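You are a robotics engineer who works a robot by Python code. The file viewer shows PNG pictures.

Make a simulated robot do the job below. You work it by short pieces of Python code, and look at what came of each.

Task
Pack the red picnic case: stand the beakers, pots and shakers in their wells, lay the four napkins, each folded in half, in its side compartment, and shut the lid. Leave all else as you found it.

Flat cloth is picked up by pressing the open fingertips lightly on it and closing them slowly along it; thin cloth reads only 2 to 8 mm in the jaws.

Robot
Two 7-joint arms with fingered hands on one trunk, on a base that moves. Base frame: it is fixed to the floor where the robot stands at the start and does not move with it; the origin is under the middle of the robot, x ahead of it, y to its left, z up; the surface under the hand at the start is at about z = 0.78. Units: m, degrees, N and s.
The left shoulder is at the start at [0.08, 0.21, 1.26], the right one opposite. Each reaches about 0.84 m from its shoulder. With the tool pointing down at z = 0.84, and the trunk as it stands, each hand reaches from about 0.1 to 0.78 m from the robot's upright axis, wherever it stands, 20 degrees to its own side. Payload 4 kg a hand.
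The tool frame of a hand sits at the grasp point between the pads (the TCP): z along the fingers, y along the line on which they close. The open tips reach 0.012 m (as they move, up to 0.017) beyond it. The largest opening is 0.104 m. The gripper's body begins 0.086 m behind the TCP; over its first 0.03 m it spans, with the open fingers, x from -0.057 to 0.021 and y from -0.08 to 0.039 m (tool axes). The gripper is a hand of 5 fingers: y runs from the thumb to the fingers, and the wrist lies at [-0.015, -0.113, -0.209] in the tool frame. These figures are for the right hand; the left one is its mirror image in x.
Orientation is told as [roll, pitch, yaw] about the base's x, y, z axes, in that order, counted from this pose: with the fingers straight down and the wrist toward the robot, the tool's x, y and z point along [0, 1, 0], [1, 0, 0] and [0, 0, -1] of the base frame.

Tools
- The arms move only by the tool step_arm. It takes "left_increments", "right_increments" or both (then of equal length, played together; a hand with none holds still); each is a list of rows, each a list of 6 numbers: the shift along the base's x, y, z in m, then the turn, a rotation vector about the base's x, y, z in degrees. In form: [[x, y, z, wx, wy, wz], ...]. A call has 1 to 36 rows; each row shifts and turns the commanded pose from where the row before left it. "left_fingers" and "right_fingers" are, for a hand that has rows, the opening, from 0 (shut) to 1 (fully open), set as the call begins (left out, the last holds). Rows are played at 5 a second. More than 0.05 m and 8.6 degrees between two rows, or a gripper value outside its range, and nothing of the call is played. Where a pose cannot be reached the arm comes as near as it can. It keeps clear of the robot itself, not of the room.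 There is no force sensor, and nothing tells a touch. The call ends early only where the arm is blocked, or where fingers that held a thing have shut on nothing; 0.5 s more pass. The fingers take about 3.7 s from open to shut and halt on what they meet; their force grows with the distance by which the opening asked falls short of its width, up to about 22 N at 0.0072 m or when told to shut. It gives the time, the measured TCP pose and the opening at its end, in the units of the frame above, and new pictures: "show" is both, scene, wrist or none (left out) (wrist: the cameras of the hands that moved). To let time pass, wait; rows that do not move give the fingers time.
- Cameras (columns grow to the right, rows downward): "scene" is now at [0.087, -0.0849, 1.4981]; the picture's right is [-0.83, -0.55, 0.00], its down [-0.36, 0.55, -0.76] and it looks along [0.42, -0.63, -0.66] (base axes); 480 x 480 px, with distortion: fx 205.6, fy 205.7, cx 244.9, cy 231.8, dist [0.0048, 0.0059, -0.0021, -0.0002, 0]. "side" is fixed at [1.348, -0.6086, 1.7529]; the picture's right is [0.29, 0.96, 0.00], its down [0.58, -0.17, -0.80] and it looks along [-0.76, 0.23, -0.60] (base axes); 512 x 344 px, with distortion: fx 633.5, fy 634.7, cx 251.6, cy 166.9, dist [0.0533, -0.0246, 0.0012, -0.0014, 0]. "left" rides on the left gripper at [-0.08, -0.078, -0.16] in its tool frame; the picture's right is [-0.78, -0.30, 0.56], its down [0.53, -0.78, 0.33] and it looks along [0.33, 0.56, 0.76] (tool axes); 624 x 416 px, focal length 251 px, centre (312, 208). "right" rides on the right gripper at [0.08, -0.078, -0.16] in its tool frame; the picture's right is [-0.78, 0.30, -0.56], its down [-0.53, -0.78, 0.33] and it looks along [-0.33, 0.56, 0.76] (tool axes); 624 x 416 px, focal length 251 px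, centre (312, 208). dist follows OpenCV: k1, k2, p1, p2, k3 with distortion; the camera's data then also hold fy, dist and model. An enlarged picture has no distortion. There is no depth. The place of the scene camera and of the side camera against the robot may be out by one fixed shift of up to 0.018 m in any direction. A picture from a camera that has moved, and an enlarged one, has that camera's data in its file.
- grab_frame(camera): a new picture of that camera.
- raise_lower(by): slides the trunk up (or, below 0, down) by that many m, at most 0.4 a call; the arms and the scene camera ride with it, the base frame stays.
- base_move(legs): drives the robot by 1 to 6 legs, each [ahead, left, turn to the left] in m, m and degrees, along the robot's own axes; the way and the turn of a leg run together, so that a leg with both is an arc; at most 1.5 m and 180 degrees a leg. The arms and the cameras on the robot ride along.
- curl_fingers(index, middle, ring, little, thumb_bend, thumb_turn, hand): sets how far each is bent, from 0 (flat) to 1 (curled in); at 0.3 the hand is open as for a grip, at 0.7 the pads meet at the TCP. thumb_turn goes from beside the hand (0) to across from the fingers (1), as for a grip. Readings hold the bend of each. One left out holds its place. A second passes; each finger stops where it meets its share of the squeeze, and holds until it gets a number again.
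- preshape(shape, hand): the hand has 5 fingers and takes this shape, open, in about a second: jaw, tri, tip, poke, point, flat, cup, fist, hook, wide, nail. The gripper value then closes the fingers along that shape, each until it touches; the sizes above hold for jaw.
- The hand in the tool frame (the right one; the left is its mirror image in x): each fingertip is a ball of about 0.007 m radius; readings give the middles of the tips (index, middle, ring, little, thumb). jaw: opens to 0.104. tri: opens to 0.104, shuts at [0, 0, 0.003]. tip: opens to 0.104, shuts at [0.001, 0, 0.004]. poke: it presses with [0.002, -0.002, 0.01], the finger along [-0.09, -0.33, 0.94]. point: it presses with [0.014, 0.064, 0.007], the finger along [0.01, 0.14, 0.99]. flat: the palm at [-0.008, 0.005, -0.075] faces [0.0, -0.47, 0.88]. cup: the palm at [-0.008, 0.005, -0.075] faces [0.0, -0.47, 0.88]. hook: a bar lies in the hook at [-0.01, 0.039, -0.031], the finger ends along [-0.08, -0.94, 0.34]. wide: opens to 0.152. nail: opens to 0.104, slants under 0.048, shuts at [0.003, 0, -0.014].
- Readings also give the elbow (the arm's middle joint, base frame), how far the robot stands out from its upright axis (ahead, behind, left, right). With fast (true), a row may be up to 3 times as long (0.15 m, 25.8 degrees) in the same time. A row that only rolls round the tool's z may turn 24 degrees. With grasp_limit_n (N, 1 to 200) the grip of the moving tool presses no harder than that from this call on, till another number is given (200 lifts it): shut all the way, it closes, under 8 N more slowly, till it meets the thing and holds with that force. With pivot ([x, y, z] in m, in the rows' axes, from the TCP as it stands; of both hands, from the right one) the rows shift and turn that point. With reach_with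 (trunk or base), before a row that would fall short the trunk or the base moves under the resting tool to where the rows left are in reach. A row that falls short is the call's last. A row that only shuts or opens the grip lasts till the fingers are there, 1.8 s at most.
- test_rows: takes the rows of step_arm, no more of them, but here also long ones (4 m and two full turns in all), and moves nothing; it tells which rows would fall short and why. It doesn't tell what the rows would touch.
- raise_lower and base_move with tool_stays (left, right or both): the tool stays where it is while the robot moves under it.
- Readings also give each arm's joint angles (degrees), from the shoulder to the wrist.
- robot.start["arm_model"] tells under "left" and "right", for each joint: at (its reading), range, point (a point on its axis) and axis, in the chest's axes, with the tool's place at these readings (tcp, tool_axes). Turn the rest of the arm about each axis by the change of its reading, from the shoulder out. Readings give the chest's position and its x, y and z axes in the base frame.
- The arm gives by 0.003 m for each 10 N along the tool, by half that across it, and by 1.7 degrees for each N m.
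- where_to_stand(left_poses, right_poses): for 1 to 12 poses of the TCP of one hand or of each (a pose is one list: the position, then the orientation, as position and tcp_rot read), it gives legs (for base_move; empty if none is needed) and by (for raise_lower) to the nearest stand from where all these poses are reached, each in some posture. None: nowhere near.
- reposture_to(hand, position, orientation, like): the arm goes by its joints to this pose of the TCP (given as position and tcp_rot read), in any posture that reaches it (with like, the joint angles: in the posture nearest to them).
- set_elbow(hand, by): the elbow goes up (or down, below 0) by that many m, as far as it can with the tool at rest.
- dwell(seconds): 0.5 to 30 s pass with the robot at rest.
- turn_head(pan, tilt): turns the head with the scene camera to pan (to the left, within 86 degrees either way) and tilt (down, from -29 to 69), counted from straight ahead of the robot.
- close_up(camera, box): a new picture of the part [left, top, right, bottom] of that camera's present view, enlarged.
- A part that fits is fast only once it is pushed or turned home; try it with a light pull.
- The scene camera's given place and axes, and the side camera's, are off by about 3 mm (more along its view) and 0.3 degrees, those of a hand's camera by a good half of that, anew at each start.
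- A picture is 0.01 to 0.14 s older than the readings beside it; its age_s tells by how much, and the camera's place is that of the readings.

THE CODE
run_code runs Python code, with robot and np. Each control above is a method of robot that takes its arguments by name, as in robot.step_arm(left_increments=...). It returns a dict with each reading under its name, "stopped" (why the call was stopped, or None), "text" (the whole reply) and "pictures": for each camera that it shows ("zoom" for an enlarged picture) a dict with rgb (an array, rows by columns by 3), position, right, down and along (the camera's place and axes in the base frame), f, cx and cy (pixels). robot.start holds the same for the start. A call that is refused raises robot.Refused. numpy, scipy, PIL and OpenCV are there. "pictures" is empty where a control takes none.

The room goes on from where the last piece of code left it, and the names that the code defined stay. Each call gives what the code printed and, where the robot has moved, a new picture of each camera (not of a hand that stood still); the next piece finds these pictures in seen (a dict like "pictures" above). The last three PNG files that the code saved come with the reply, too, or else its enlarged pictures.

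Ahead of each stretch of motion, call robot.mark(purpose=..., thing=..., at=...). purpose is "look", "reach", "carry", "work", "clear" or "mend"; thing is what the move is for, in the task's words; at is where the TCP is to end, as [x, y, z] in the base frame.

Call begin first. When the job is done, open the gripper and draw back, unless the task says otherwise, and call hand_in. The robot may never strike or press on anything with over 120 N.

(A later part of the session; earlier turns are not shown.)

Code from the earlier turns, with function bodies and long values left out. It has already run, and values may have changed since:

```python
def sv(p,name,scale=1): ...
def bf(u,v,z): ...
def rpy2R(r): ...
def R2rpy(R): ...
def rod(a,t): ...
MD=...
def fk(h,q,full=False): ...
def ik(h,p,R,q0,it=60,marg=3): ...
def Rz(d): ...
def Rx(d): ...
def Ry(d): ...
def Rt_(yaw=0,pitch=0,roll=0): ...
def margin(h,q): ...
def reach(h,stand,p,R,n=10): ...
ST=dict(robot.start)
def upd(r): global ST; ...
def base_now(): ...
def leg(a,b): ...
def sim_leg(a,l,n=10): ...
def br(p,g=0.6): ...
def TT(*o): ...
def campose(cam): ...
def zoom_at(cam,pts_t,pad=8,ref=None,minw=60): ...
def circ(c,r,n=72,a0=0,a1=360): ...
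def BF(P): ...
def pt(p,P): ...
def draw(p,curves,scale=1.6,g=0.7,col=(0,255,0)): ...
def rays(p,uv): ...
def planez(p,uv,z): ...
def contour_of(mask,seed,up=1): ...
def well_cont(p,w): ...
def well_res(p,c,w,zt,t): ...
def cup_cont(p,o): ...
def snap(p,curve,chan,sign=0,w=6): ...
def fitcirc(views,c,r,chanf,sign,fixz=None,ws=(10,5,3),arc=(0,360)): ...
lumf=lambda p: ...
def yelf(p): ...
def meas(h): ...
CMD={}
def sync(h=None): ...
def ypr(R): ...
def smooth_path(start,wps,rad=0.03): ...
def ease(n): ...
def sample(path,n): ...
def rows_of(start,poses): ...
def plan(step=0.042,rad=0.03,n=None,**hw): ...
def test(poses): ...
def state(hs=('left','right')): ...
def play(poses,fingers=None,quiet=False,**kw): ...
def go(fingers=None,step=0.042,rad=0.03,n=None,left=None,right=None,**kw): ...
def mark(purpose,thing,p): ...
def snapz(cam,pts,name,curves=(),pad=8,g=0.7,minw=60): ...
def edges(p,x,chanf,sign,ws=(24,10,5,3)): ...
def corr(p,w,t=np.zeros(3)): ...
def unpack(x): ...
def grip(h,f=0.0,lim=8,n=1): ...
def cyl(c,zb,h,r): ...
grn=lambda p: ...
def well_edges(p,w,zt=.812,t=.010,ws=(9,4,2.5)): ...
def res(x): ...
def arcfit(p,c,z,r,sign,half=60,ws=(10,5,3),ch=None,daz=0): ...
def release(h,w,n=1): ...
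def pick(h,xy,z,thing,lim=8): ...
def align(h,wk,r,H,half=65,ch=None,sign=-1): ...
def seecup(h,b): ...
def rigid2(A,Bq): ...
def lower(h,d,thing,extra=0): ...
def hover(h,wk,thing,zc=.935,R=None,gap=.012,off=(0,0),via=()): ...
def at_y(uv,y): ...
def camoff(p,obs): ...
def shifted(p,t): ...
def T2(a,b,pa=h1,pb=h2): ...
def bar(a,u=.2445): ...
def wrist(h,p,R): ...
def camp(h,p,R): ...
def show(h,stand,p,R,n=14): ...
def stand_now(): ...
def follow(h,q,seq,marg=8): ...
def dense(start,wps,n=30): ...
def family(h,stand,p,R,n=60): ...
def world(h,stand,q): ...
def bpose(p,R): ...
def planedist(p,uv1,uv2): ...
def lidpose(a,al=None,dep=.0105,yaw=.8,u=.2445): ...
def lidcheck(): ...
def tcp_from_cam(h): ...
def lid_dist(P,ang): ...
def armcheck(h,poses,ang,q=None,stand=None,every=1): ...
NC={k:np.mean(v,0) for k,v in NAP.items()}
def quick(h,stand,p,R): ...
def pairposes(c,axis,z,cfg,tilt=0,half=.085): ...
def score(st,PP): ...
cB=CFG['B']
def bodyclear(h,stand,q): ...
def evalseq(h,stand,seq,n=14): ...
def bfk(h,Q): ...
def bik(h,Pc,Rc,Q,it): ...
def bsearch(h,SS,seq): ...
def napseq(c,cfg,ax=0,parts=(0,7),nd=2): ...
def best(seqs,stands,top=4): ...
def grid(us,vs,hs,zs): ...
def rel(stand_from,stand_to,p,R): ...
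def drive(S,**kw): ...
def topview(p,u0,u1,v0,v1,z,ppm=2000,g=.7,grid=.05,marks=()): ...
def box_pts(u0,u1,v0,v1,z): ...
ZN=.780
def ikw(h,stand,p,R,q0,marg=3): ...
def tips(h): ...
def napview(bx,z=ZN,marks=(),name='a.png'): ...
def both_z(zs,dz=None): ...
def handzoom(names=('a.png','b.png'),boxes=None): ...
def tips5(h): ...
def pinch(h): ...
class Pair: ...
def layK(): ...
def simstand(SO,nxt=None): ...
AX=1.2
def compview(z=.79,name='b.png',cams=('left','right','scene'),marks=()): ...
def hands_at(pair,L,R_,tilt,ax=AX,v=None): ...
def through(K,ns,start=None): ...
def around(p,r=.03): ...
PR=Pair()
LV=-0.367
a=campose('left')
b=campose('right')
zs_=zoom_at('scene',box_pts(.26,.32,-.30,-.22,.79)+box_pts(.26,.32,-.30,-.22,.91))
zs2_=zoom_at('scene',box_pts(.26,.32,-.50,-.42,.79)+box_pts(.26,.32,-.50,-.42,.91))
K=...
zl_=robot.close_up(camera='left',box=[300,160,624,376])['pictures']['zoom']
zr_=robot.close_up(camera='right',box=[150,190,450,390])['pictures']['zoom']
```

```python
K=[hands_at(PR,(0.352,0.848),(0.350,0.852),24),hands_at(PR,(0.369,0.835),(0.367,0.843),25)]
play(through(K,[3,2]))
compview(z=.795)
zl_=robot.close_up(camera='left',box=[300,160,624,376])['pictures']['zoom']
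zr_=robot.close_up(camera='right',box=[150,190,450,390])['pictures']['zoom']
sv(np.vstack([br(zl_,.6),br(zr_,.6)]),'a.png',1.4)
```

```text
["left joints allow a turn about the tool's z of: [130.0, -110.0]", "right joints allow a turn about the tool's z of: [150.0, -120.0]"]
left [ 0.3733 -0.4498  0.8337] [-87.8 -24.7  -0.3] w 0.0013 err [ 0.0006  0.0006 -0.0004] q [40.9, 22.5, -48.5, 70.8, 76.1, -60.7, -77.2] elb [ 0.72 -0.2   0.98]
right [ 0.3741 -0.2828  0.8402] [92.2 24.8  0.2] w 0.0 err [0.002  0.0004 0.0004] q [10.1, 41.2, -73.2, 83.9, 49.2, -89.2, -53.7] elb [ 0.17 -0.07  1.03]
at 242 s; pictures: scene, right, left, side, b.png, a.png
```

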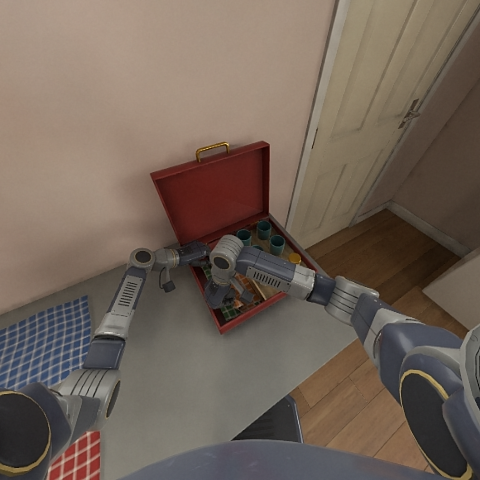

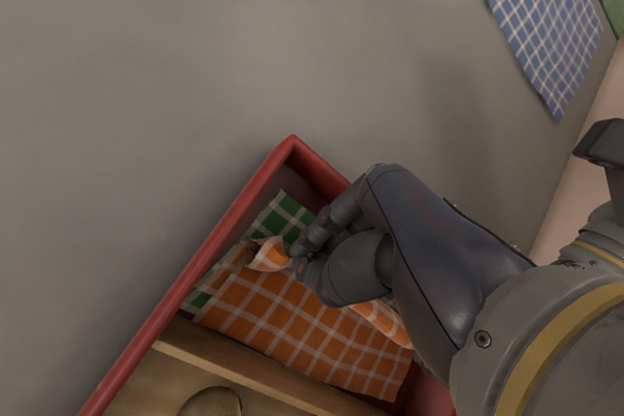

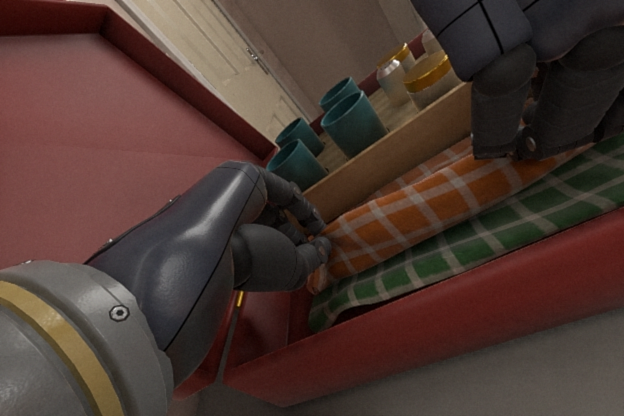

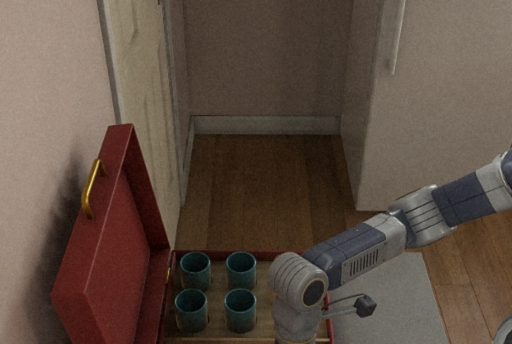

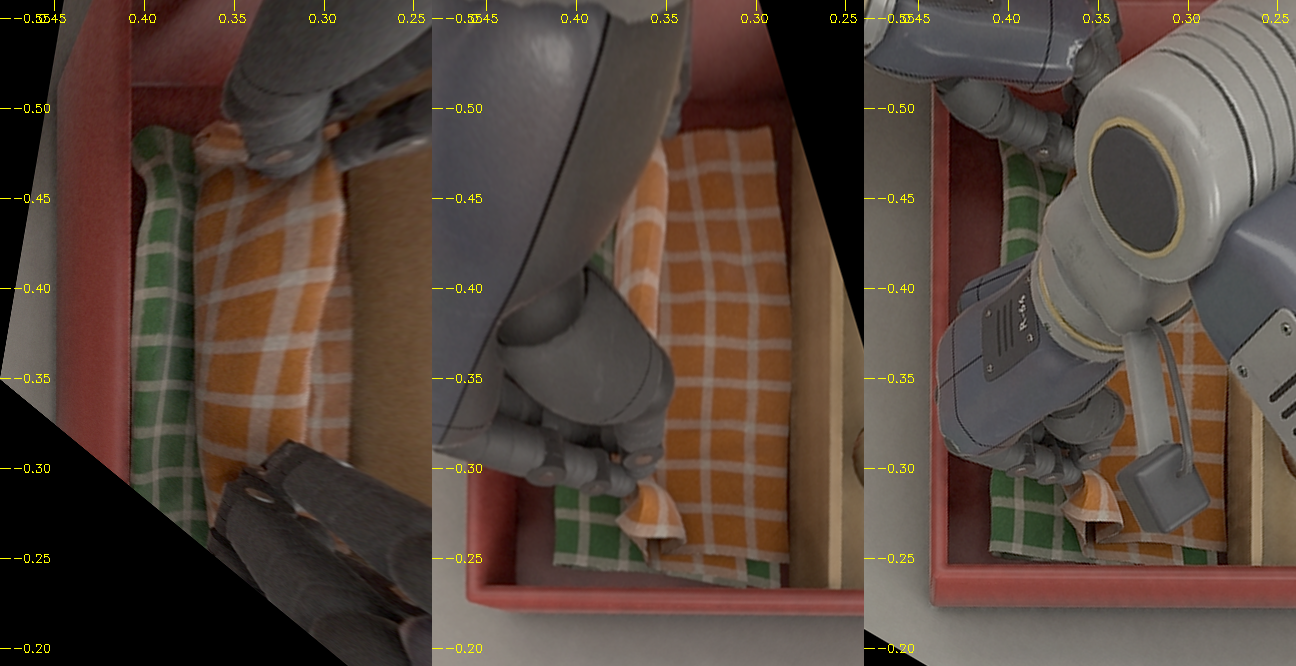

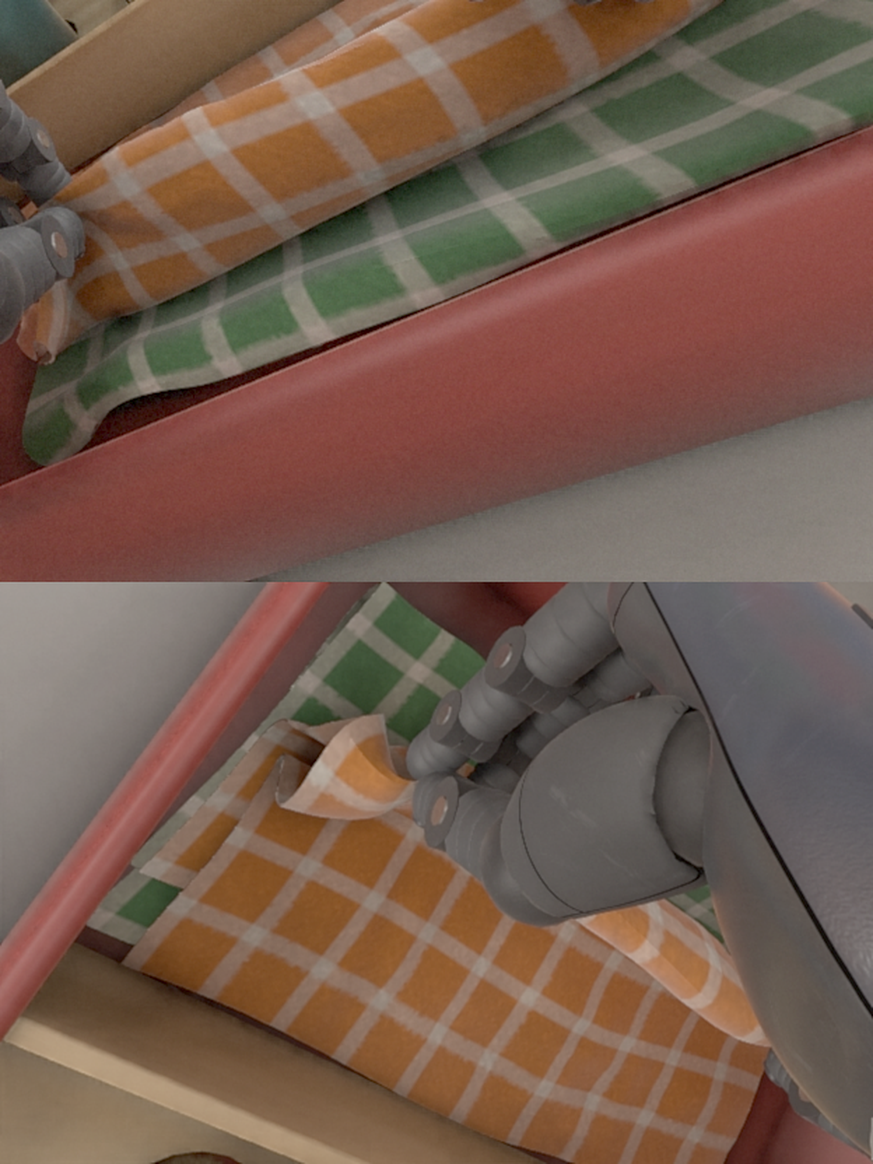

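```python
K=[hands_at(PR,(0.384,0.838),(0.380,0.848),25)]
play(through(K,[2]))
mark('clear','orange napkin',(0.44,-0.28,0.93))
play({h:[CMD[h]] for h in ('left','right')},fingers={'left':0.025/0.104,'right':0.025/0.104})
d=[(0.006,0.006),(0.013,0.016),(0.022,0.032),(0.033,0.053),(0.045,0.072),(0.053,0.082)]
play({h:[(CMD[h][0]+[a,0,b],CMD[h][1]) for a,b in d] for h in ('left','right')})
a=campose('left');b=campose('right')
sv(np.vstack([br(a,.7),br(b,.7)]),'a.png')
compview(z=.797)
```

```text
["left joints allow a turn about the tool's z of: [130.0, -110.0]", "right joints allow a turn about the tool's z of: [140.0, -120.0]"]
left [ 0.3888 -0.4496  0.8371] [-87.8 -24.7  -0.3] w 0.0013 err [0.0011 0.0008 0.    ] q [43.7, 21.5, -48.1, 72.5, 75.4, -63.5, -77.8] elb [ 0.72 -0.19  0.98]
right [ 0.3869 -0.2827  0.845 ] [92.1 24.8  0.1] w 0.0 err [0.0018 0.0005 0.0002] q [7.7, 41.8, -72.4, 83.9, 49.3, -89.4, -51.7] elb [ 0.17 -0.08  1.03]
["left joints allow a turn about the tool's z of: [130.0, -110.0]", "right joints allow a turn about the tool's z of: [140.0, -120.0]"]
left [ 0.3887 -0.4496  0.8371] [-87.8 -24.6  -0.3] w 0.0245 err [0.001  0.0008 0.    ] q [43.7, 21.5, -48.1, 72.5, 75.4, -63.5, -77.8] elb [ 0.72 -0.19  0.98]
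right [ 0.3873 -0.283   0.8455] [92.1 24.8  0.1] w 0.0222 err [0.0022 0.0002 0.0007] q [7.6, 41.8, -72.4, 83.9, 49.4, -89.5, -51.6] elb [ 0.17 -0.08  1.03]
["left joints allow a turn about the tool's z of: [140.0, -110.0]", "right joints allow a turn about the tool's z of: [190.0, -120.0]"]
left [ 0.4419 -0.4505  0.9192] [-87.8 -24.7  -0.3] w 0.0248 err [ 0.0012 -0.0001  0.0001] q [53.6, 23.2, -47.2, 87.1, 73.9, -77.2, -67.6] elb [ 0.74 -0.19  0.98]
right [ 0.4394 -0.283   0.927 ] [92.1 24.8  0.1] w 0.0225 err [0.0013 0.0003 0.0002] q [-3.9, 51.2, -65.9, 87.6, 56.0, -97.6, -39.2] elb [ 0.2  -0.13  1.06]
at 247 s; pictures: scene, right, left, side, a.png, b.png
```

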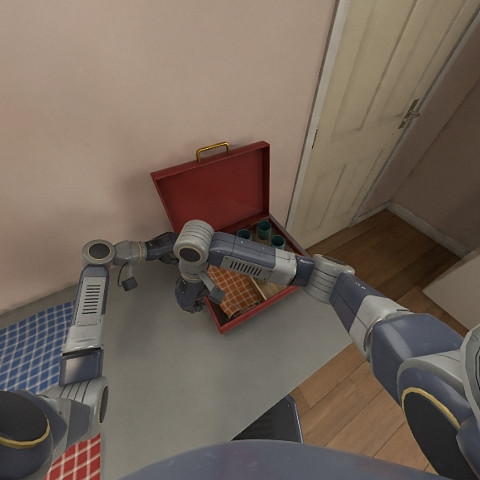

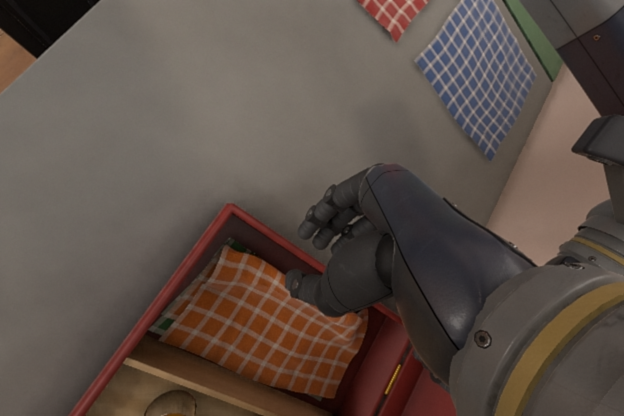

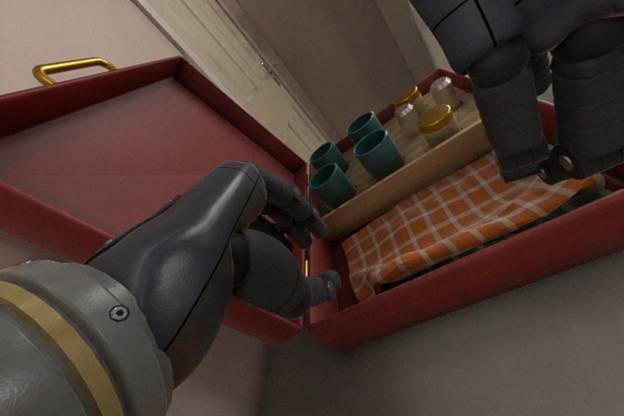

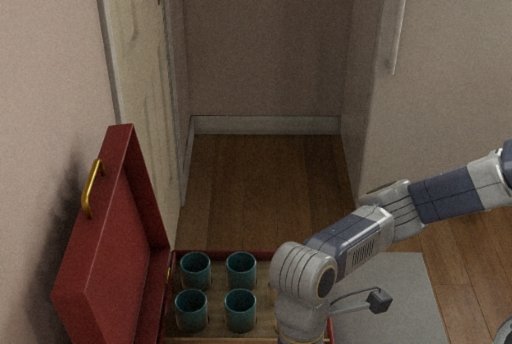

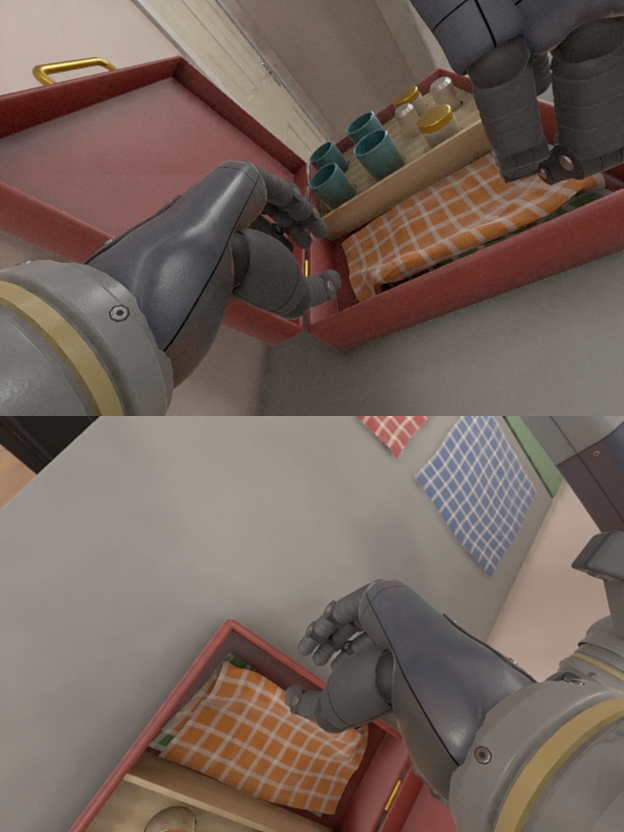

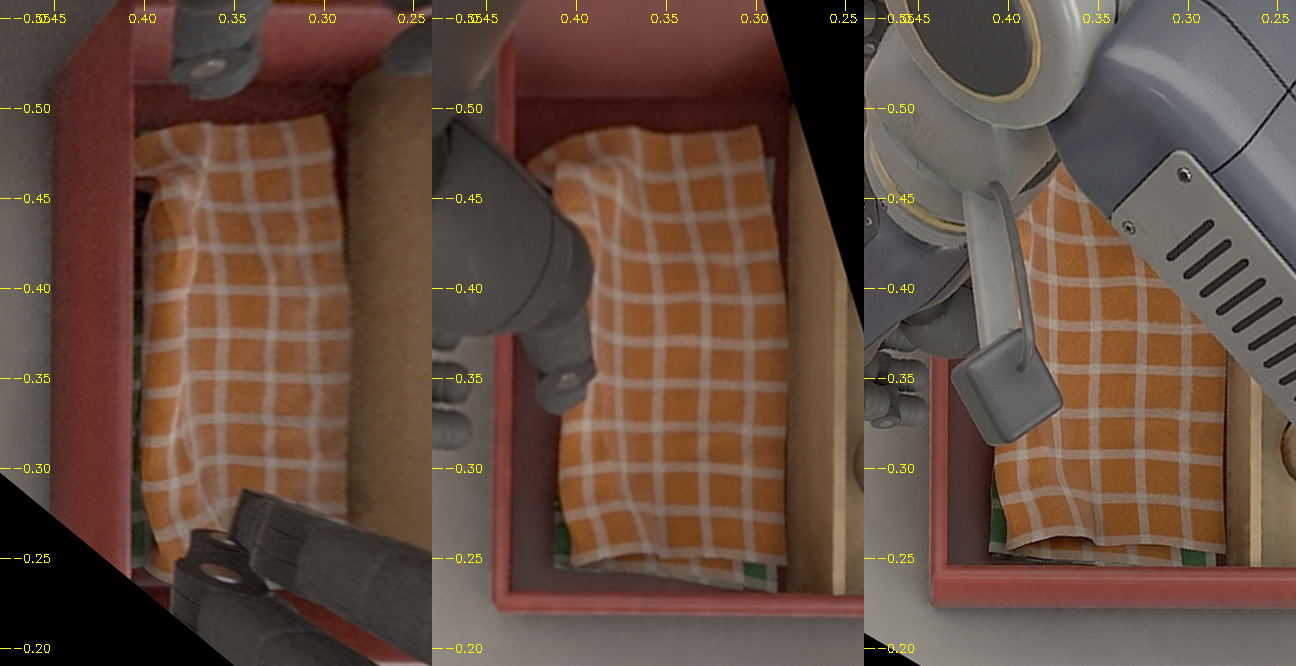

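```python
sn=stand_now();print(np.round(sn,3))
def layseq():
    return [pairposes((.53,LV),AX,.975,cB,6),pairposes((.40,LV),AX,.972,cB,14),pairposes((.282,LV),AX,.935,cB,22),pairposes((.283,LV),AX,.91,cB,22),pairposes((.383,LV),AX,.845,cB,25),pairposes((.44,LV),AX,.93,cB,25)]
def simfull(S,c):
    out=[];det=[]
    K=[pairposes(c,0,.83,cB),pairposes(c,0,.79,cB),pairposes(c,0,.93,cB)]+layseq()
    for h in CMD:
        p0,R0_=rel(S,sn,*CMD[h]);seq=[];a=(p0,R0_)
        for k,n in zip(K,[6,1,3,7,2,2,1,2,2]): seq+=dense(a,[k[h]],n);a=k[h]
        o=follow(h,ST[h+'_joint angles'],[(S,*x) for x in seq],marg=1)
        out.append(round(min(margin(h,x[0]) for x in o)-1000*max(x[1] for x in o)));det.append(round(min(bodyclear(h,S,x[0]) for x in o),3));det.append(round(min(x[2][2] for x in o),2))
    return out,det
import time;t=time.time()
for S in grid([.62,.66,.70],[-.0,.03],[-4,-10,-16],[1.26]):
    print(S,simfull(S,NC['blue']))
print(time.time()-t)
```

```text
[  0.519   0.056 -25.4     1.26 ]
(0.62, -0.0, -4, 1.26) ([16, 1], [np.float64(0.188), np.float64(0.99), np.float64(0.16), np.float64(0.98)])
(0.62, -0.0, -10, 1.26) ([13, 1], [np.float64(0.189), np.float64(0.98), np.float64(0.152), np.float64(0.99)])
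(0.62, -0.0, -16, 1.26) ([10, -2], [np.float64(0.189), np.float64(0.98), np.float64(0.122), np.float64(0.99)])
(0.62, 0.03, -4, 1.26) ([9, 1], [np.float64(0.194), np.float64(0.99), np.float64(0.172), np.float64(0.99)])
(0.62, 0.03, -10, 1.26) ([15, -4], [np.float64(0.194), np.float64(0.99), np.float64(0.147), np.float64(0.99)])
(0.62, 0.03, -16, 1.26) ([13, -17], [np.float64(0.195), np.float64(0.98), np.float64(0.13), np.float64(0.99)])
(0.66, -0.0, -4, 1.26) ([18, 1], [np.float64(0.188), np.float64(0.99), np.float64(0.162), np.float64(0.98)])
(0.66, -0.0, -10, 1.26) ([15, 1], [np.float64(0.188), np.float64(0.98), np.float64(0.173), np.float64(0.99)])
(0.66, -0.0, -16, 1.26) ([11, 1], [np.float64(0.19), np.float64(0.98), np.float64(0.155), np.float64(1.0)])
(0.66, 0.03, -4, 1.26) ([1, 1], [np.float64(0.195), np.float64(0.99), np.float64(0.186), np.float64(0.99)])
(0.66, 0.03, -10, 1.26) ([17, 1], [np.float64(0.195), np.float64(0.99), np.float64(0.171), np.float64(1.0)])
(0.66, 0.03, -16, 1.26) ([14, 1], [np.float64(0.195), np.float64(0.98), np.float64(0.145), np.float64(1.0)])
(0.7, 0.03, -4, 1.26) ([-22, 1], [np.float64(0.195), np.float64(0.99), np.float64(0.19), np.float64(0.99)])
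(0.7, 0.03, -10, 1.26) ([-4, 1], [np.float64(0.197), np.float64(0.99), np.float64(0.184), np.float64(1.0)])
(0.7, 0.03, -16, 1.26) ([16, 1], [np.float64(0.196), np.float64(0.98), np.float64(0.171), np.float64(1.01)])
0.9776961803436279
at 247 s; pictures: none, as the robot has not moved
```

```python
print(MD['right']['rng'].T,MD['left']['rng'].T)
def simfull(S,c,marg=1,verbose=False,start=None):
    out=[]
    K=[pairposes(c,0,.83,cB),pairposes(c,0,.79,cB),pairposes(c,0,.93,cB)]+layseq()
    for h in CMD:
        p0,R0_=rel(S,sn,*CMD[h]);seq=[];a=(p0,R0_)
        for k,n in zip(K,[6,1,3,7,2,2,1,2,2]): seq+=dense(a,[k[h]],n);a=k[h]
        o=follow(h,ST[h+'_joint angles'],[(S,*x) for x in seq],marg=marg)
        out.append(round(1000*max(x[1] for x in o),1))
        if verbose:
            for x,s in zip(o,seq): print(h,s[0].round(2),x[0].round(),round(x[1],4),x[2].round(2))
    return out
simfull((.67,0.0,-10,1.26),NC['blue'],1,True)
for S in grid([.62,.65,.68,.70],[-.02,.0,.03],[-4,-10,-16],[1.26]):
    print(S,[simfull(S,NC['blue'],m) for m in (10,16)])
```

```text
[[-107.  -66. -147.    2. -164. -115. -172.]
 [ 107.  124.  147.  147.  164.  115.  172.]] [[-107.  -66. -147.    2. -164. -115. -172.]
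 [ 107.  124.  147.  147.  164.  115.  172.]]
left [ 0.75 -0.51  0.91] [ 54.  26. -47.  83.  74. -80. -70.] 0.0 [ 0.96 -0.19  0.98]
left [ 0.79 -0.52  0.89] [ 54.  31. -48.  77.  74. -84. -75.] 0.0 [ 0.98 -0.21  1.  ]
left [ 0.83 -0.53  0.87] [ 54.  36. -48.  70.  74. -87. -81.] 0.0001 [ 0.99 -0.22  1.01]
left [ 0.87 -0.53  0.85] [ 54.  41. -49.  62.  73. -89. -87.] 0.0001 [ 1.   -0.24  1.02]
left [ 0.89 -0.54  0.84] [ 53.  44. -50.  56.  71. -89. -92.] 0.0 [ 1.01 -0.25  1.04]
left [ 0.91 -0.54  0.83] [ 52.  46. -51.  53.  71. -89. -95.] 0.0 [ 1.01 -0.26  1.04]
left [ 0.91 -0.54  0.79] [  50.   45.  -51.   45.   71.  -85. -101.] 0.0002 [ 1.01 -0.26  1.04]
left [ 0.91 -0.54  0.83] [ 52.  46. -51.  53.  71. -89. -95.] 0.0001 [ 1.01 -0.26  1.04]
left [ 0.91 -0.54  0.9 ] [ 54.  49. -49.  62.  73. -97. -86.] 0.0 [ 1.03 -0.26  1.05]
left [ 0.91 -0.54  0.93] [  54.   52.  -48.   64.   74. -100.  -83.] 0.0 [ 1.03 -0.27  1.06]
left [ 0.87 -0.53  0.93] [ 53.  49. -49.  70.  74. -99. -78.] 0.0 [ 1.02 -0.26  1.05]
left [ 0.81 -0.52  0.94] [ 49.  45. -50.  79.  72. -96. -68.] 0.0001 [ 1.   -0.26  1.04]
left [ 0.74 -0.5   0.95] [ 43.  43. -52.  85.  70. -92. -59.] 0.0001 [ 0.98 -0.27  1.03]
left [ 0.67 -0.49  0.96] [ 35.  42. -53.  88.  68. -87. -50.] 0.0001 [ 0.96 -0.28  1.03]
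left [ 0.61 -0.47  0.97] [ 26.  43. -54.  88.  65. -81. -41.] 0.0001 [ 0.94 -0.3   1.03]
left [ 0.56 -0.46  0.97] [ 19.  45. -54.  87.  63. -77. -35.] 0.0001 [ 0.91 -0.31  1.04]
left [ 0.53 -0.45  0.98] [ 15.  46. -54.  86.  62. -75. -32.] 0.0 [ 0.9  -0.32  1.04]
left [ 0.47 -0.45  0.97] [  5.  49. -53.  78.  62. -67. -31.] 0.0001 [ 0.86 -0.33  1.05]
left [ 0.4  -0.45  0.97] [ -4.  52. -51.  68.  63. -58. -31.] 0.0002 [ 0.82 -0.34  1.06]
left [ 0.34 -0.45  0.95] [-14.  54. -49.  54.  68. -48. -37.] 0.0 [ 0.78 -0.33  1.07]
left [ 0.28 -0.45  0.94] [-26.  58. -43.  36.  77. -39. -51.] 0.0001 [ 0.73 -0.32  1.09]
left [ 0.28 -0.45  0.91] [-27.  57. -42.  32.  80. -37. -57.] 0.0 [ 0.73 -0.31  1.08]
left [ 0.33 -0.45  0.88] [-19.  47. -42.  43.  80. -38. -61.] 0.0001 [ 0.78 -0.3   1.05]
left [ 0.38 -0.45  0.84] [-11.  39. -42.  49.  82. -40. -69.] 0.0 [ 0.82 -0.28  1.02]
left [ 0.41 -0.45  0.89] [ -2.  37. -45.  62.  74. -46. -59.] 0.0 [ 0.84 -0.28  1.01]
left [ 0.44 -0.45  0.93] [  4.  36. -46.  73.  70. -52. -52.] 0.0002 [ 0.86 -0.28  1.01]
right [ 0.71 -0.35  0.92] [ -7.  50. -65.  83.  56. -93. -39.] 0.0 [ 0.42 -0.27  1.06]
right [ 0.76 -0.36  0.89] [-13.  49. -63.  76.  55. -84. -37.] 0.0 [ 0.44 -0.26  1.06]
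right [ 0.81 -0.36  0.87] [-19.  49. -60.  68.  55. -75. -36.] 0.0001 [ 0.47 -0.26  1.06]
right [ 0.85 -0.37  0.85] [-26.  49. -57.  59.  57. -65. -36.] 0.0001 [ 0.49 -0.26  1.05]
right [ 0.89 -0.37  0.84] [-31.  49. -55.  51.  59. -57. -37.] 0.0001 [ 0.52 -0.25  1.06]
right [ 0.91 -0.37  0.83] [-35.  50. -53.  46.  60. -52. -39.] 0.0001 [ 0.53 -0.25  1.06]
right [ 0.91 -0.37  0.79] [-38.  49. -52.  38.  64. -47. -45.] 0.0 [ 0.54 -0.24  1.05]
right [ 0.91 -0.37  0.83] [-35.  50. -53.  46.  61. -52. -39.] 0.0001 [ 0.53 -0.25  1.06]
right [ 0.91 -0.37  0.9 ] [-32.  54. -54.  56.  59. -61. -31.] 0.0 [ 0.52 -0.27  1.08]
right [ 0.91 -0.37  0.93] [-31.  56. -53.  59.  59. -64. -28.] 0.0 [ 0.52 -0.27  1.08]
right [ 0.87 -0.36  0.93] [-24.  53. -55.  69.  57. -69. -26.] 0.0 [ 0.49 -0.27  1.07]
right [ 0.81 -0.35  0.94] [-12.  46. -57.  84.  55. -76. -26.] 0.0002 [ 0.44 -0.25  1.05]
right [ 0.74 -0.33  0.95] [  1.  41. -59.  96.  55. -84. -28.] 0.0001 [ 0.4  -0.22  1.03]
right [ 0.67 -0.32  0.96] [ 14.  35. -61. 106.  56. -93. -33.] 0.0001 [ 0.37 -0.19  1.01]
right [ 0.61 -0.3   0.97] [  29.   31.  -62.  114.   59. -102.  -40.] 0.0001 [ 0.35 -0.14  1.  ]
right [ 0.56 -0.29  0.97] [  39.   29.  -62.  118.   61. -109.  -46.] 0.0001 [ 0.34 -0.12  0.99]
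right [ 0.53 -0.28  0.98] [  45.   28.  -61.  120.   63. -112.  -50.] 0.0 [ 0.33 -0.1   0.99]
right [ 0.46 -0.28  0.97] [  58.   35.  -67.  118.   68. -114.  -56.] 0.0 [ 0.29 -0.09  1.01]
right [ 0.4  -0.28  0.97] [  68.   42.  -70.  115.   72. -114.  -64.] 0.0 [ 0.26 -0.06  1.03]
right [ 0.34 -0.28  0.95] [  75.   43.  -72.  110.   68. -114.  -75.] 0.0001 [ 0.25 -0.04  1.04]
right [ 0.28 -0.28  0.94] [  79.   46.  -73.  104.   64. -112.  -86.] 0.0001 [ 0.24 -0.02  1.05]
right [ 0.28 -0.28  0.91] [  81.   43.  -77.  103.   60. -109.  -88.] 0.0 [ 0.25 -0.02  1.04]
right [ 0.33 -0.28  0.88] [  82.   36.  -85.  106.   52. -105.  -83.] 0.0001 [ 0.28 -0.01  1.02]
right [ 0.38 -0.28  0.84] [  82.   29.  -95.  107.   42. -100.  -78.] 0.0001 [ 0.3  -0.01  1.  ]
right [ 0.41 -0.28  0.89] [  73.   29.  -88.  113.   44. -108.  -70.] 0.0 [ 0.3  -0.04  1.  ]
right [ 0.44 -0.28  0.93] [  59.   32.  -78.  118.   49. -114.  -59.] 0.0 [ 0.3  -0.08  1.  ]
(0.62, -0.02, -4, 1.26) [[np.float64(0.2), np.float64(0.2)], [np.float64(0.2), np.float64(0.2)]]
(0.62, -0.02, -10, 1.26) [[np.float64(0.2), np.float64(0.2)], [np.float64(0.2), np.float64(0.2)]]
(0.62, -0.02, -16, 1.26) [[np.float64(0.2), np.float64(0.2)], [np.float64(0.2), np.float64(3.3)]]
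(0.62, 0.0, -4, 1.26) [[np.float64(0.2), np.float64(0.2)], [np.float64(0.2), np.float64(0.2)]]
(0.62, 0.0, -10, 1.26) [[np.float64(0.2), np.float64(0.2)], [np.float64(0.2), np.float64(0.2)]]
(0.62, 0.0, -16, 1.26) [[np.float64(0.2), np.float64(8.1)], [np.float64(0.2), np.float64(13.1)]]
(0.62, 0.03, -4, 1.26) [[np.float64(0.4), np.float64(0.2)], [np.float64(4.9), np.float64(0.9)]]
(0.62, 0.03, -10, 1.26) [[np.float64(0.2), np.float64(10.0)], [np.float64(0.2), np.float64(15.0)]]
(0.62, 0.03, -16, 1.26) [[np.float64(0.2), np.float64(23.4)], [np.float64(0.2), np.float64(28.5)]]
(0.65, -0.02, -4, 1.26) [[np.float64(0.2), np.float64(12.3)], [np.float64(0.2), np.float64(6.8)]]
(0.65, -0.02, -10, 1.26) [[np.float64(0.2), np.float64(0.2)], [np.float64(0.2), np.float64(0.1)]]
(0.65, -0.02, -16, 1.26) [[np.float64(0.2), np.float64(0.2)], [np.float64(0.2), np.float64(0.2)]]
(0.65, 0.0, -4, 1.26) [[np.float64(0.2), np.float64(0.2)], [np.float64(0.2), np.float64(9.9)]]
(0.65, 0.0, -10, 1.26) [[np.float64(0.2), np.float64(0.2)], [np.float64(0.2), np.float64(0.2)]]
(0.65, 0.0, -16, 1.26) [[np.float64(0.2), np.float64(0.2)], [np.float64(0.2), np.float64(0.2)]]
(0.65, 0.03, -4, 1.26) [[np.float64(0.2), np.float64(0.2)], [np.float64(4.7), np.float64(0.2)]]
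(0.65, 0.03, -10, 1.26) [[np.float64(0.2), np.float64(0.2)], [np.float64(0.2), np.float64(0.2)]]
(0.65, 0.03, -16, 1.26) [[np.float64(0.2), np.float64(8.1)], [np.float64(0.2), np.float64(13.1)]]
(0.68, -0.02, -4, 1.26) [[np.float64(0.2), np.float64(26.2)], [np.float64(0.2), np.float64(29.9)]]
(0.68, -0.02, -10, 1.26) [[np.float64(0.2), np.float64(0.1)], [np.float64(0.2), np.float64(0.1)]]
(0.68, -0.02, -16, 1.26) [[np.float64(0.2), np.float64(0.2)], [np.float64(0.2), np.float64(0.2)]]
(0.68, 0.0, -4, 1.26) [[np.float64(0.3), np.float64(0.2)], [np.float64(5.5), np.float64(25.0)]]
(0.68, 0.0, -10, 1.26) [[np.float64(0.2), np.float64(0.1)], [np.float64(0.2), np.float64(0.2)]]
(0.68, 0.0, -16, 1.26) [[np.float64(0.2), np.float64(0.2)], [np.float64(0.2), np.float64(0.2)]]
(0.68, 0.03, -4, 1.26) [[np.float64(16.3), np.float64(0.2)], [np.float64(21.5), np.float64(0.2)]]
(0.68, 0.03, -10, 1.26) [[np.float64(0.2), np.float64(0.2)], [np.float64(3.9), np.float64(0.2)]]
(0.68, 0.03, -16, 1.26) [[np.float64(0.2), np.float64(0.2)], [np.float64(0.2), np.float64(0.2)]]
(0.7, 0.03, -4, 1.26) [[np.float64(28.1), np.float64(0.2)], [np.float64(33.3), np.float64(0.2)]]
(0.7, 0.03, -10, 1.26) [[np.float64(10.4), np.float64(0.1)], [np.float64(15.6), np.float64(0.1)]]
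(0.7, 0.03, -16, 1.26) [[np.float64(0.2), np.float64(0.2)], [np.float64(0.2), np.float64(0.2)]]
at 247 s; pictures: none, as the robot has not moved
```

```python
mark('reach','blue napkin',(0.91,-0.373,0.79))
drive((0.645,0.0,-10,1.26))
bx=(0.74,1.08,-0.62,-0.28)
pts=box_pts(*bx,.78)
sv(np.hstack([topview(zoom_at('scene',pts),*bx,ZN,marks=[NC['blue']]),topview(zoom_at('right',pts),*bx,ZN,marks=[NC['blue']])]),'a.png')
```

```text
stand [ 0.648  0.002 -9.5    1.26 ] []
left [ 0.707  -0.5065  0.9191] [-72.3 -25.2  -0.5] w 0.0248 err [0. 0. 0.] q [53.7, 23.0, -47.1, 87.0, 74.3, -77.3, -67.8] elb [ 0.92 -0.17  0.98]
right [ 0.6608 -0.3459  0.9269] [107.5  25.    0.4] w 0.0225 err [0. 0. 0.] q [-4.2, 51.3, -65.8, 87.2, 56.1, -97.7, -39.2] elb [ 0.38 -0.26  1.07]
at 248 s; pictures: scene, right, left, side, a.png
```

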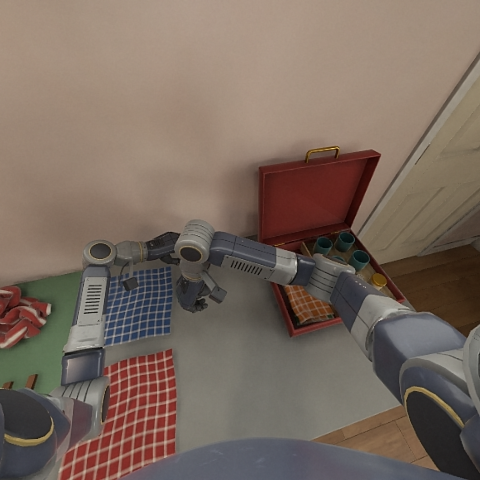

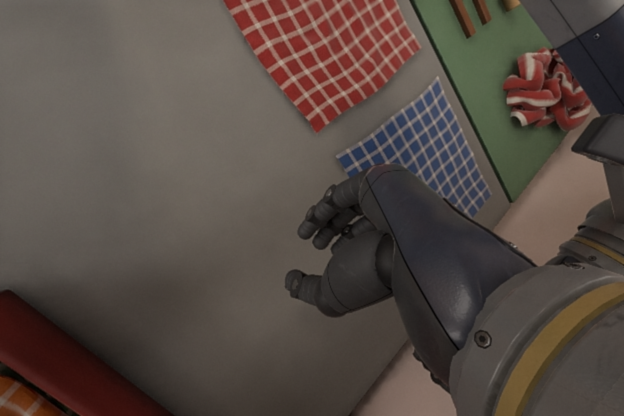

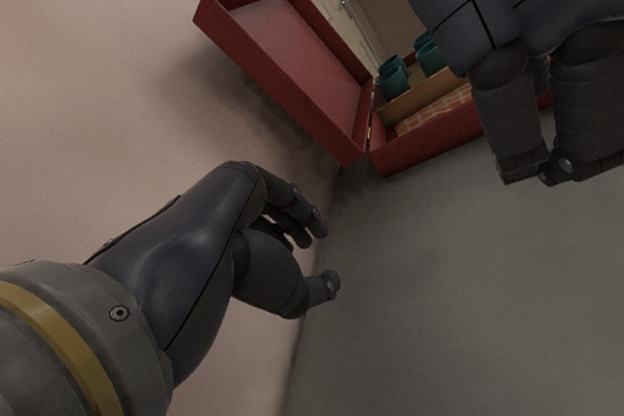

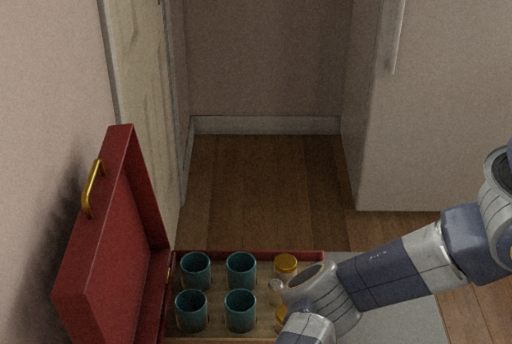

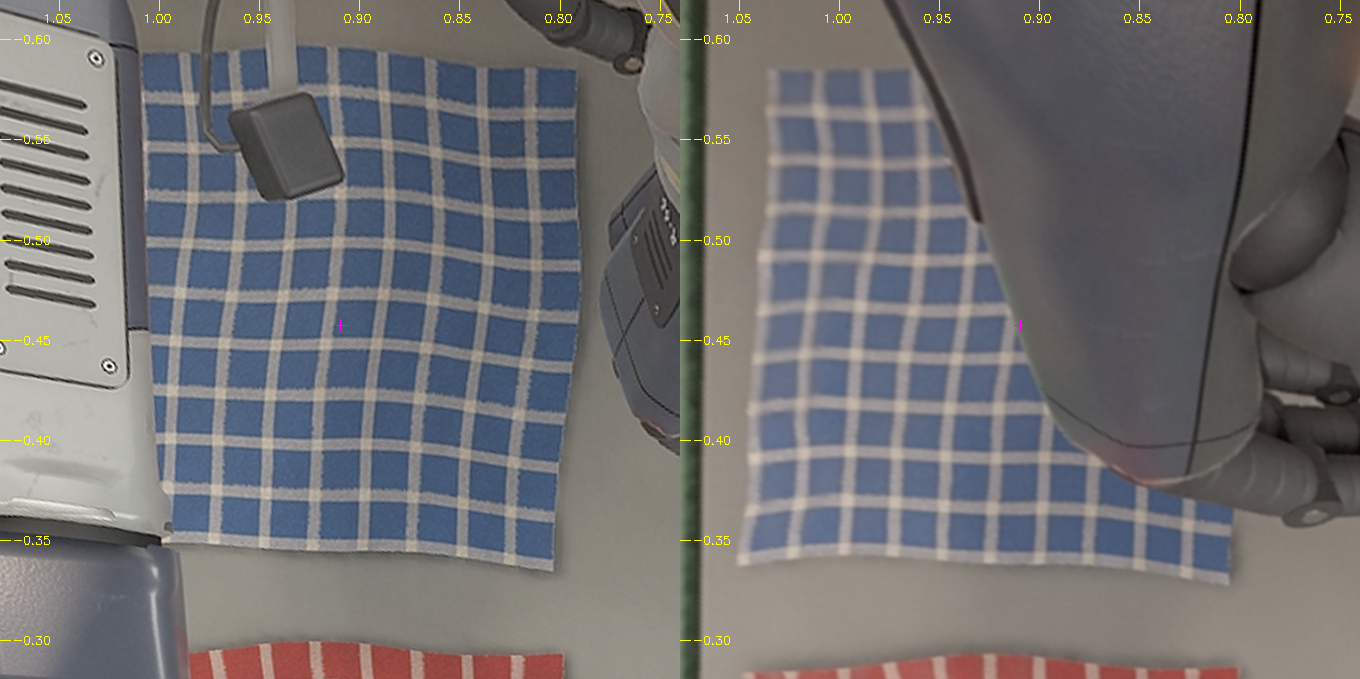

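```python
c=np.array([0.918,-0.464]);T=pairposes(c,-3.5,0.818,cB)
mid=pairposes((0.86,-0.455),0,0.875,cB,tilt=5)
pl=plan(step=.04,rad=.06,left=[mid['left'],T['left']],right=[mid['right'],T['right']])
tx=test(pl);print(len(pl['left']),tx.split('\n')[0])
assert 'every row' in tx
play(pl,fingers={'left':0.064/0.104,'right':0.064/0.104})
print(tips5('left').round(3));print(tips5('right').round(3))
napview(bx,marks=[pinch('left'),pinch('right')])
print(pinch('left'),pinch('right'))
```

```text
9 every row is in reach
["left joints allow a turn about the tool's z of: [50.0, -100.0]", "right joints allow a turn about the tool's z of: [90.0, -20.0]"]
left [ 0.9114 -0.5486  0.8172] [-93.6   0.    0. ] w 0.0635 err [-0.0014  0.0002 -0.0008] q [49.4, 50.0, -50.1, 42.1, 72.5, -90.1, -104.5] elb [ 0.99 -0.27  1.06]
right [ 0.9222 -0.3786  0.8177] [86.5  0.  -0.1] w 0.065 err [-0.001   0.0005 -0.0003] q [-44.1, 54.5, -49.6, 32.5, 61.7, -46.4, -38.6] elb [ 0.55 -0.24  1.08]
[[ 0.874 -0.54   0.814]
 [ 0.872 -0.557  0.813]
 [ 0.87  -0.574  0.817]
 [ 0.867 -0.589  0.829]
 [ 0.952 -0.551  0.814]]
[[ 0.961 -0.375  0.814]
 [ 0.961 -0.392  0.814]
 [ 0.961 -0.409  0.818]
 [ 0.962 -0.424  0.83 ]
 [ 0.882 -0.377  0.815]]
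[ 0.9138 -0.5489  0.818 ] [ 0.9224 -0.3791  0.818 ]
at 251 s; pictures: scene, right, left, side, a.png
```

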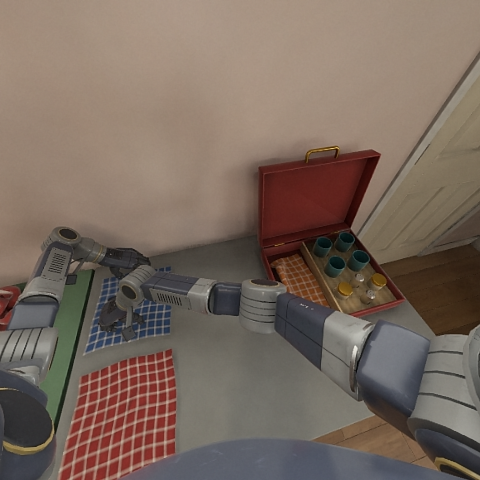

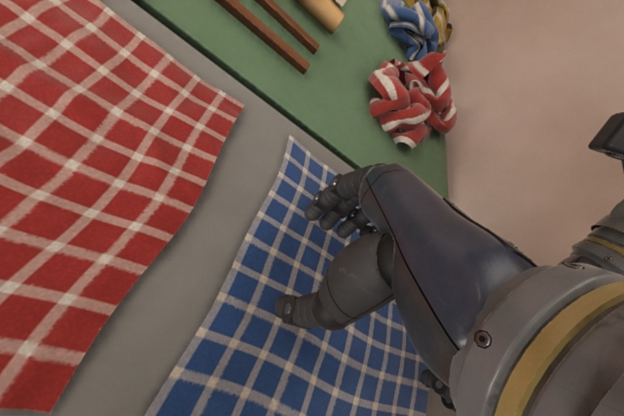

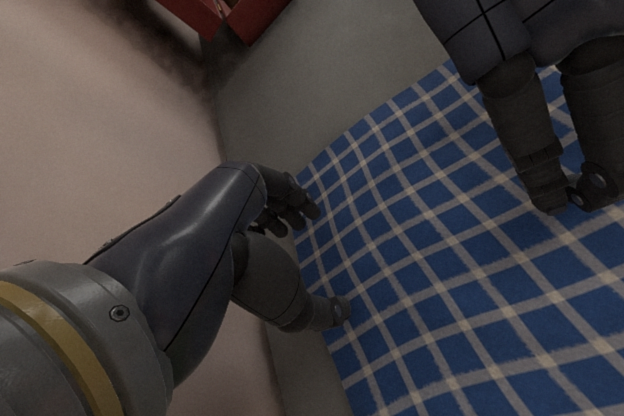

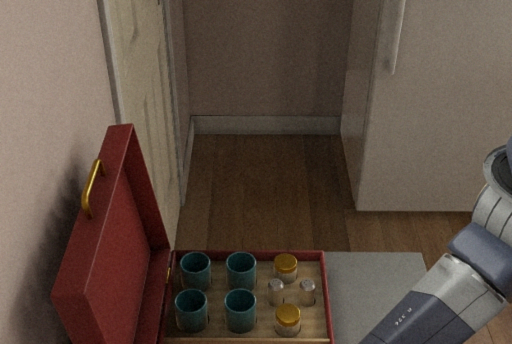

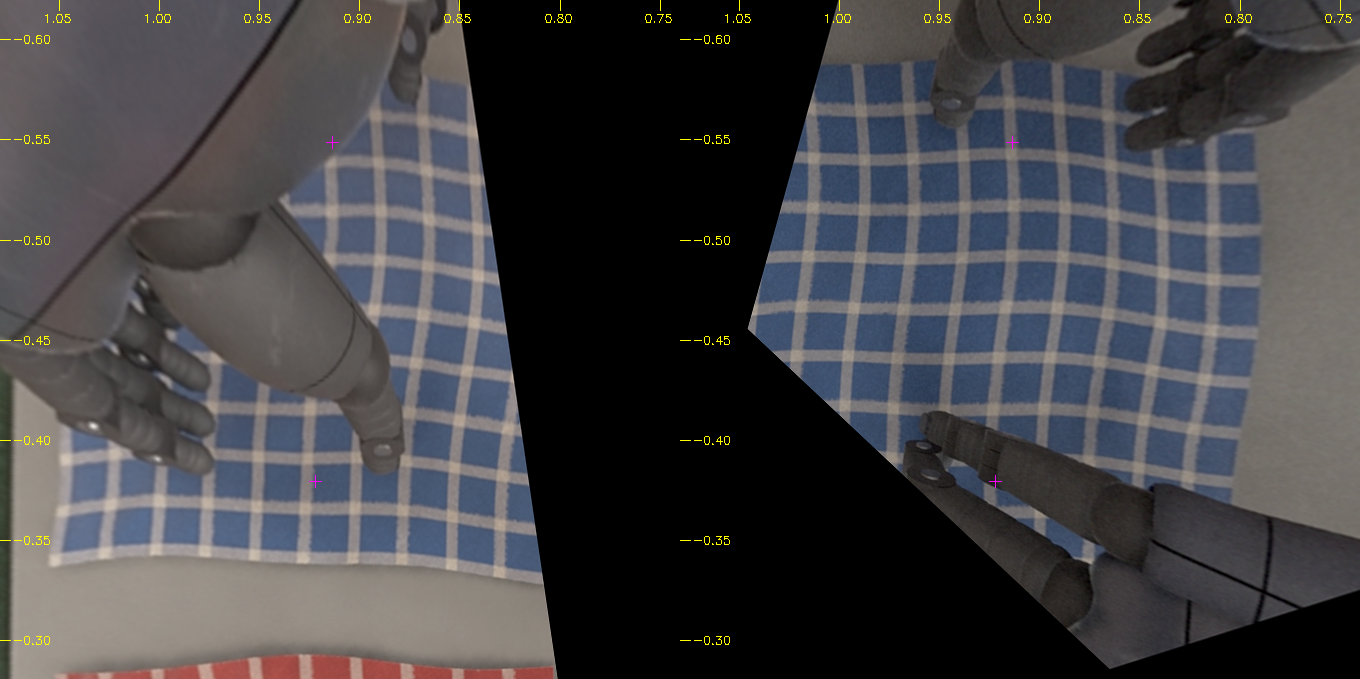

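```python
tg={'left':CMD['left'][0][:2]+[0.001,0.003],'right':CMD['right'][0][:2]+[0.005,0.0]}
zs=[0.806,0.797,0.7925,0.7904]
pl={h:[(np.array([*(CMD[h][0][:2]+(tg[h]-CMD[h][0][:2])*min(1,(i+1)/2)),z]),CMD[h][1]) for i,z in enumerate(zs)] for h in tg}
play(pl)
print(tips5('left').round(4));print(tips5('right').round(4))
print(ST['right_fingertips'],ST['left_fingertips'])
handzoom()
napview(bx,name='b.png')
```

```text
["left joints allow a turn about the tool's z of: [30.0, -100.0]", "right joints allow a turn about the tool's z of: [90.0, -10.0]"]
left [ 0.9125 -0.5459  0.7918] [-93.6  -0.2   0.1] w 0.0638 err [-0.0013 -0.0001  0.0014] q [47.9, 49.2, -49.6, 37.3, 72.3, -87.4, -108.5] elb [ 0.99 -0.27  1.05]
right [ 0.9277 -0.3794  0.792 ] [86.5 -0.2 -0.2] w 0.065 err [-0.0005 -0.0002  0.0016] q [-48.7, 55.4, -46.6, 22.9, 65.7, -42.2, -45.8] elb [ 0.56 -0.23  1.08]
[[ 0.8746 -0.5371  0.7887]
 [ 0.8735 -0.5546  0.7876]
 [ 0.8714 -0.5711  0.7919]
 [ 0.8678 -0.5863  0.804 ]
 [ 0.9526 -0.548   0.7886]]
[[ 0.9667 -0.3757  0.7881]
 [ 0.9664 -0.3928  0.7883]
 [ 0.9663 -0.4096  0.7927]
 [ 0.967  -0.425   0.8045]
 [ 0.8874 -0.3775  0.7895]]
[[0.0061, 0.0387, 0.004], [-0.011, 0.0395, 0.0039], [-0.0278, 0.0404, -0.0005], [-0.0431, 0.0421, -0.0122], [-0.0005, -0.0403, 0.0024]] [[-0.0064, 0.0383, 0.0032], [0.0111, 0.0383, 0.0044], [0.0277, 0.0394, 0.0001], [0.0432, 0.0421, -0.012], [-0.0004, -0.0402, 0.0031]]
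at 252 s; pictures: scene, right, left, side, a.png, b.png
```

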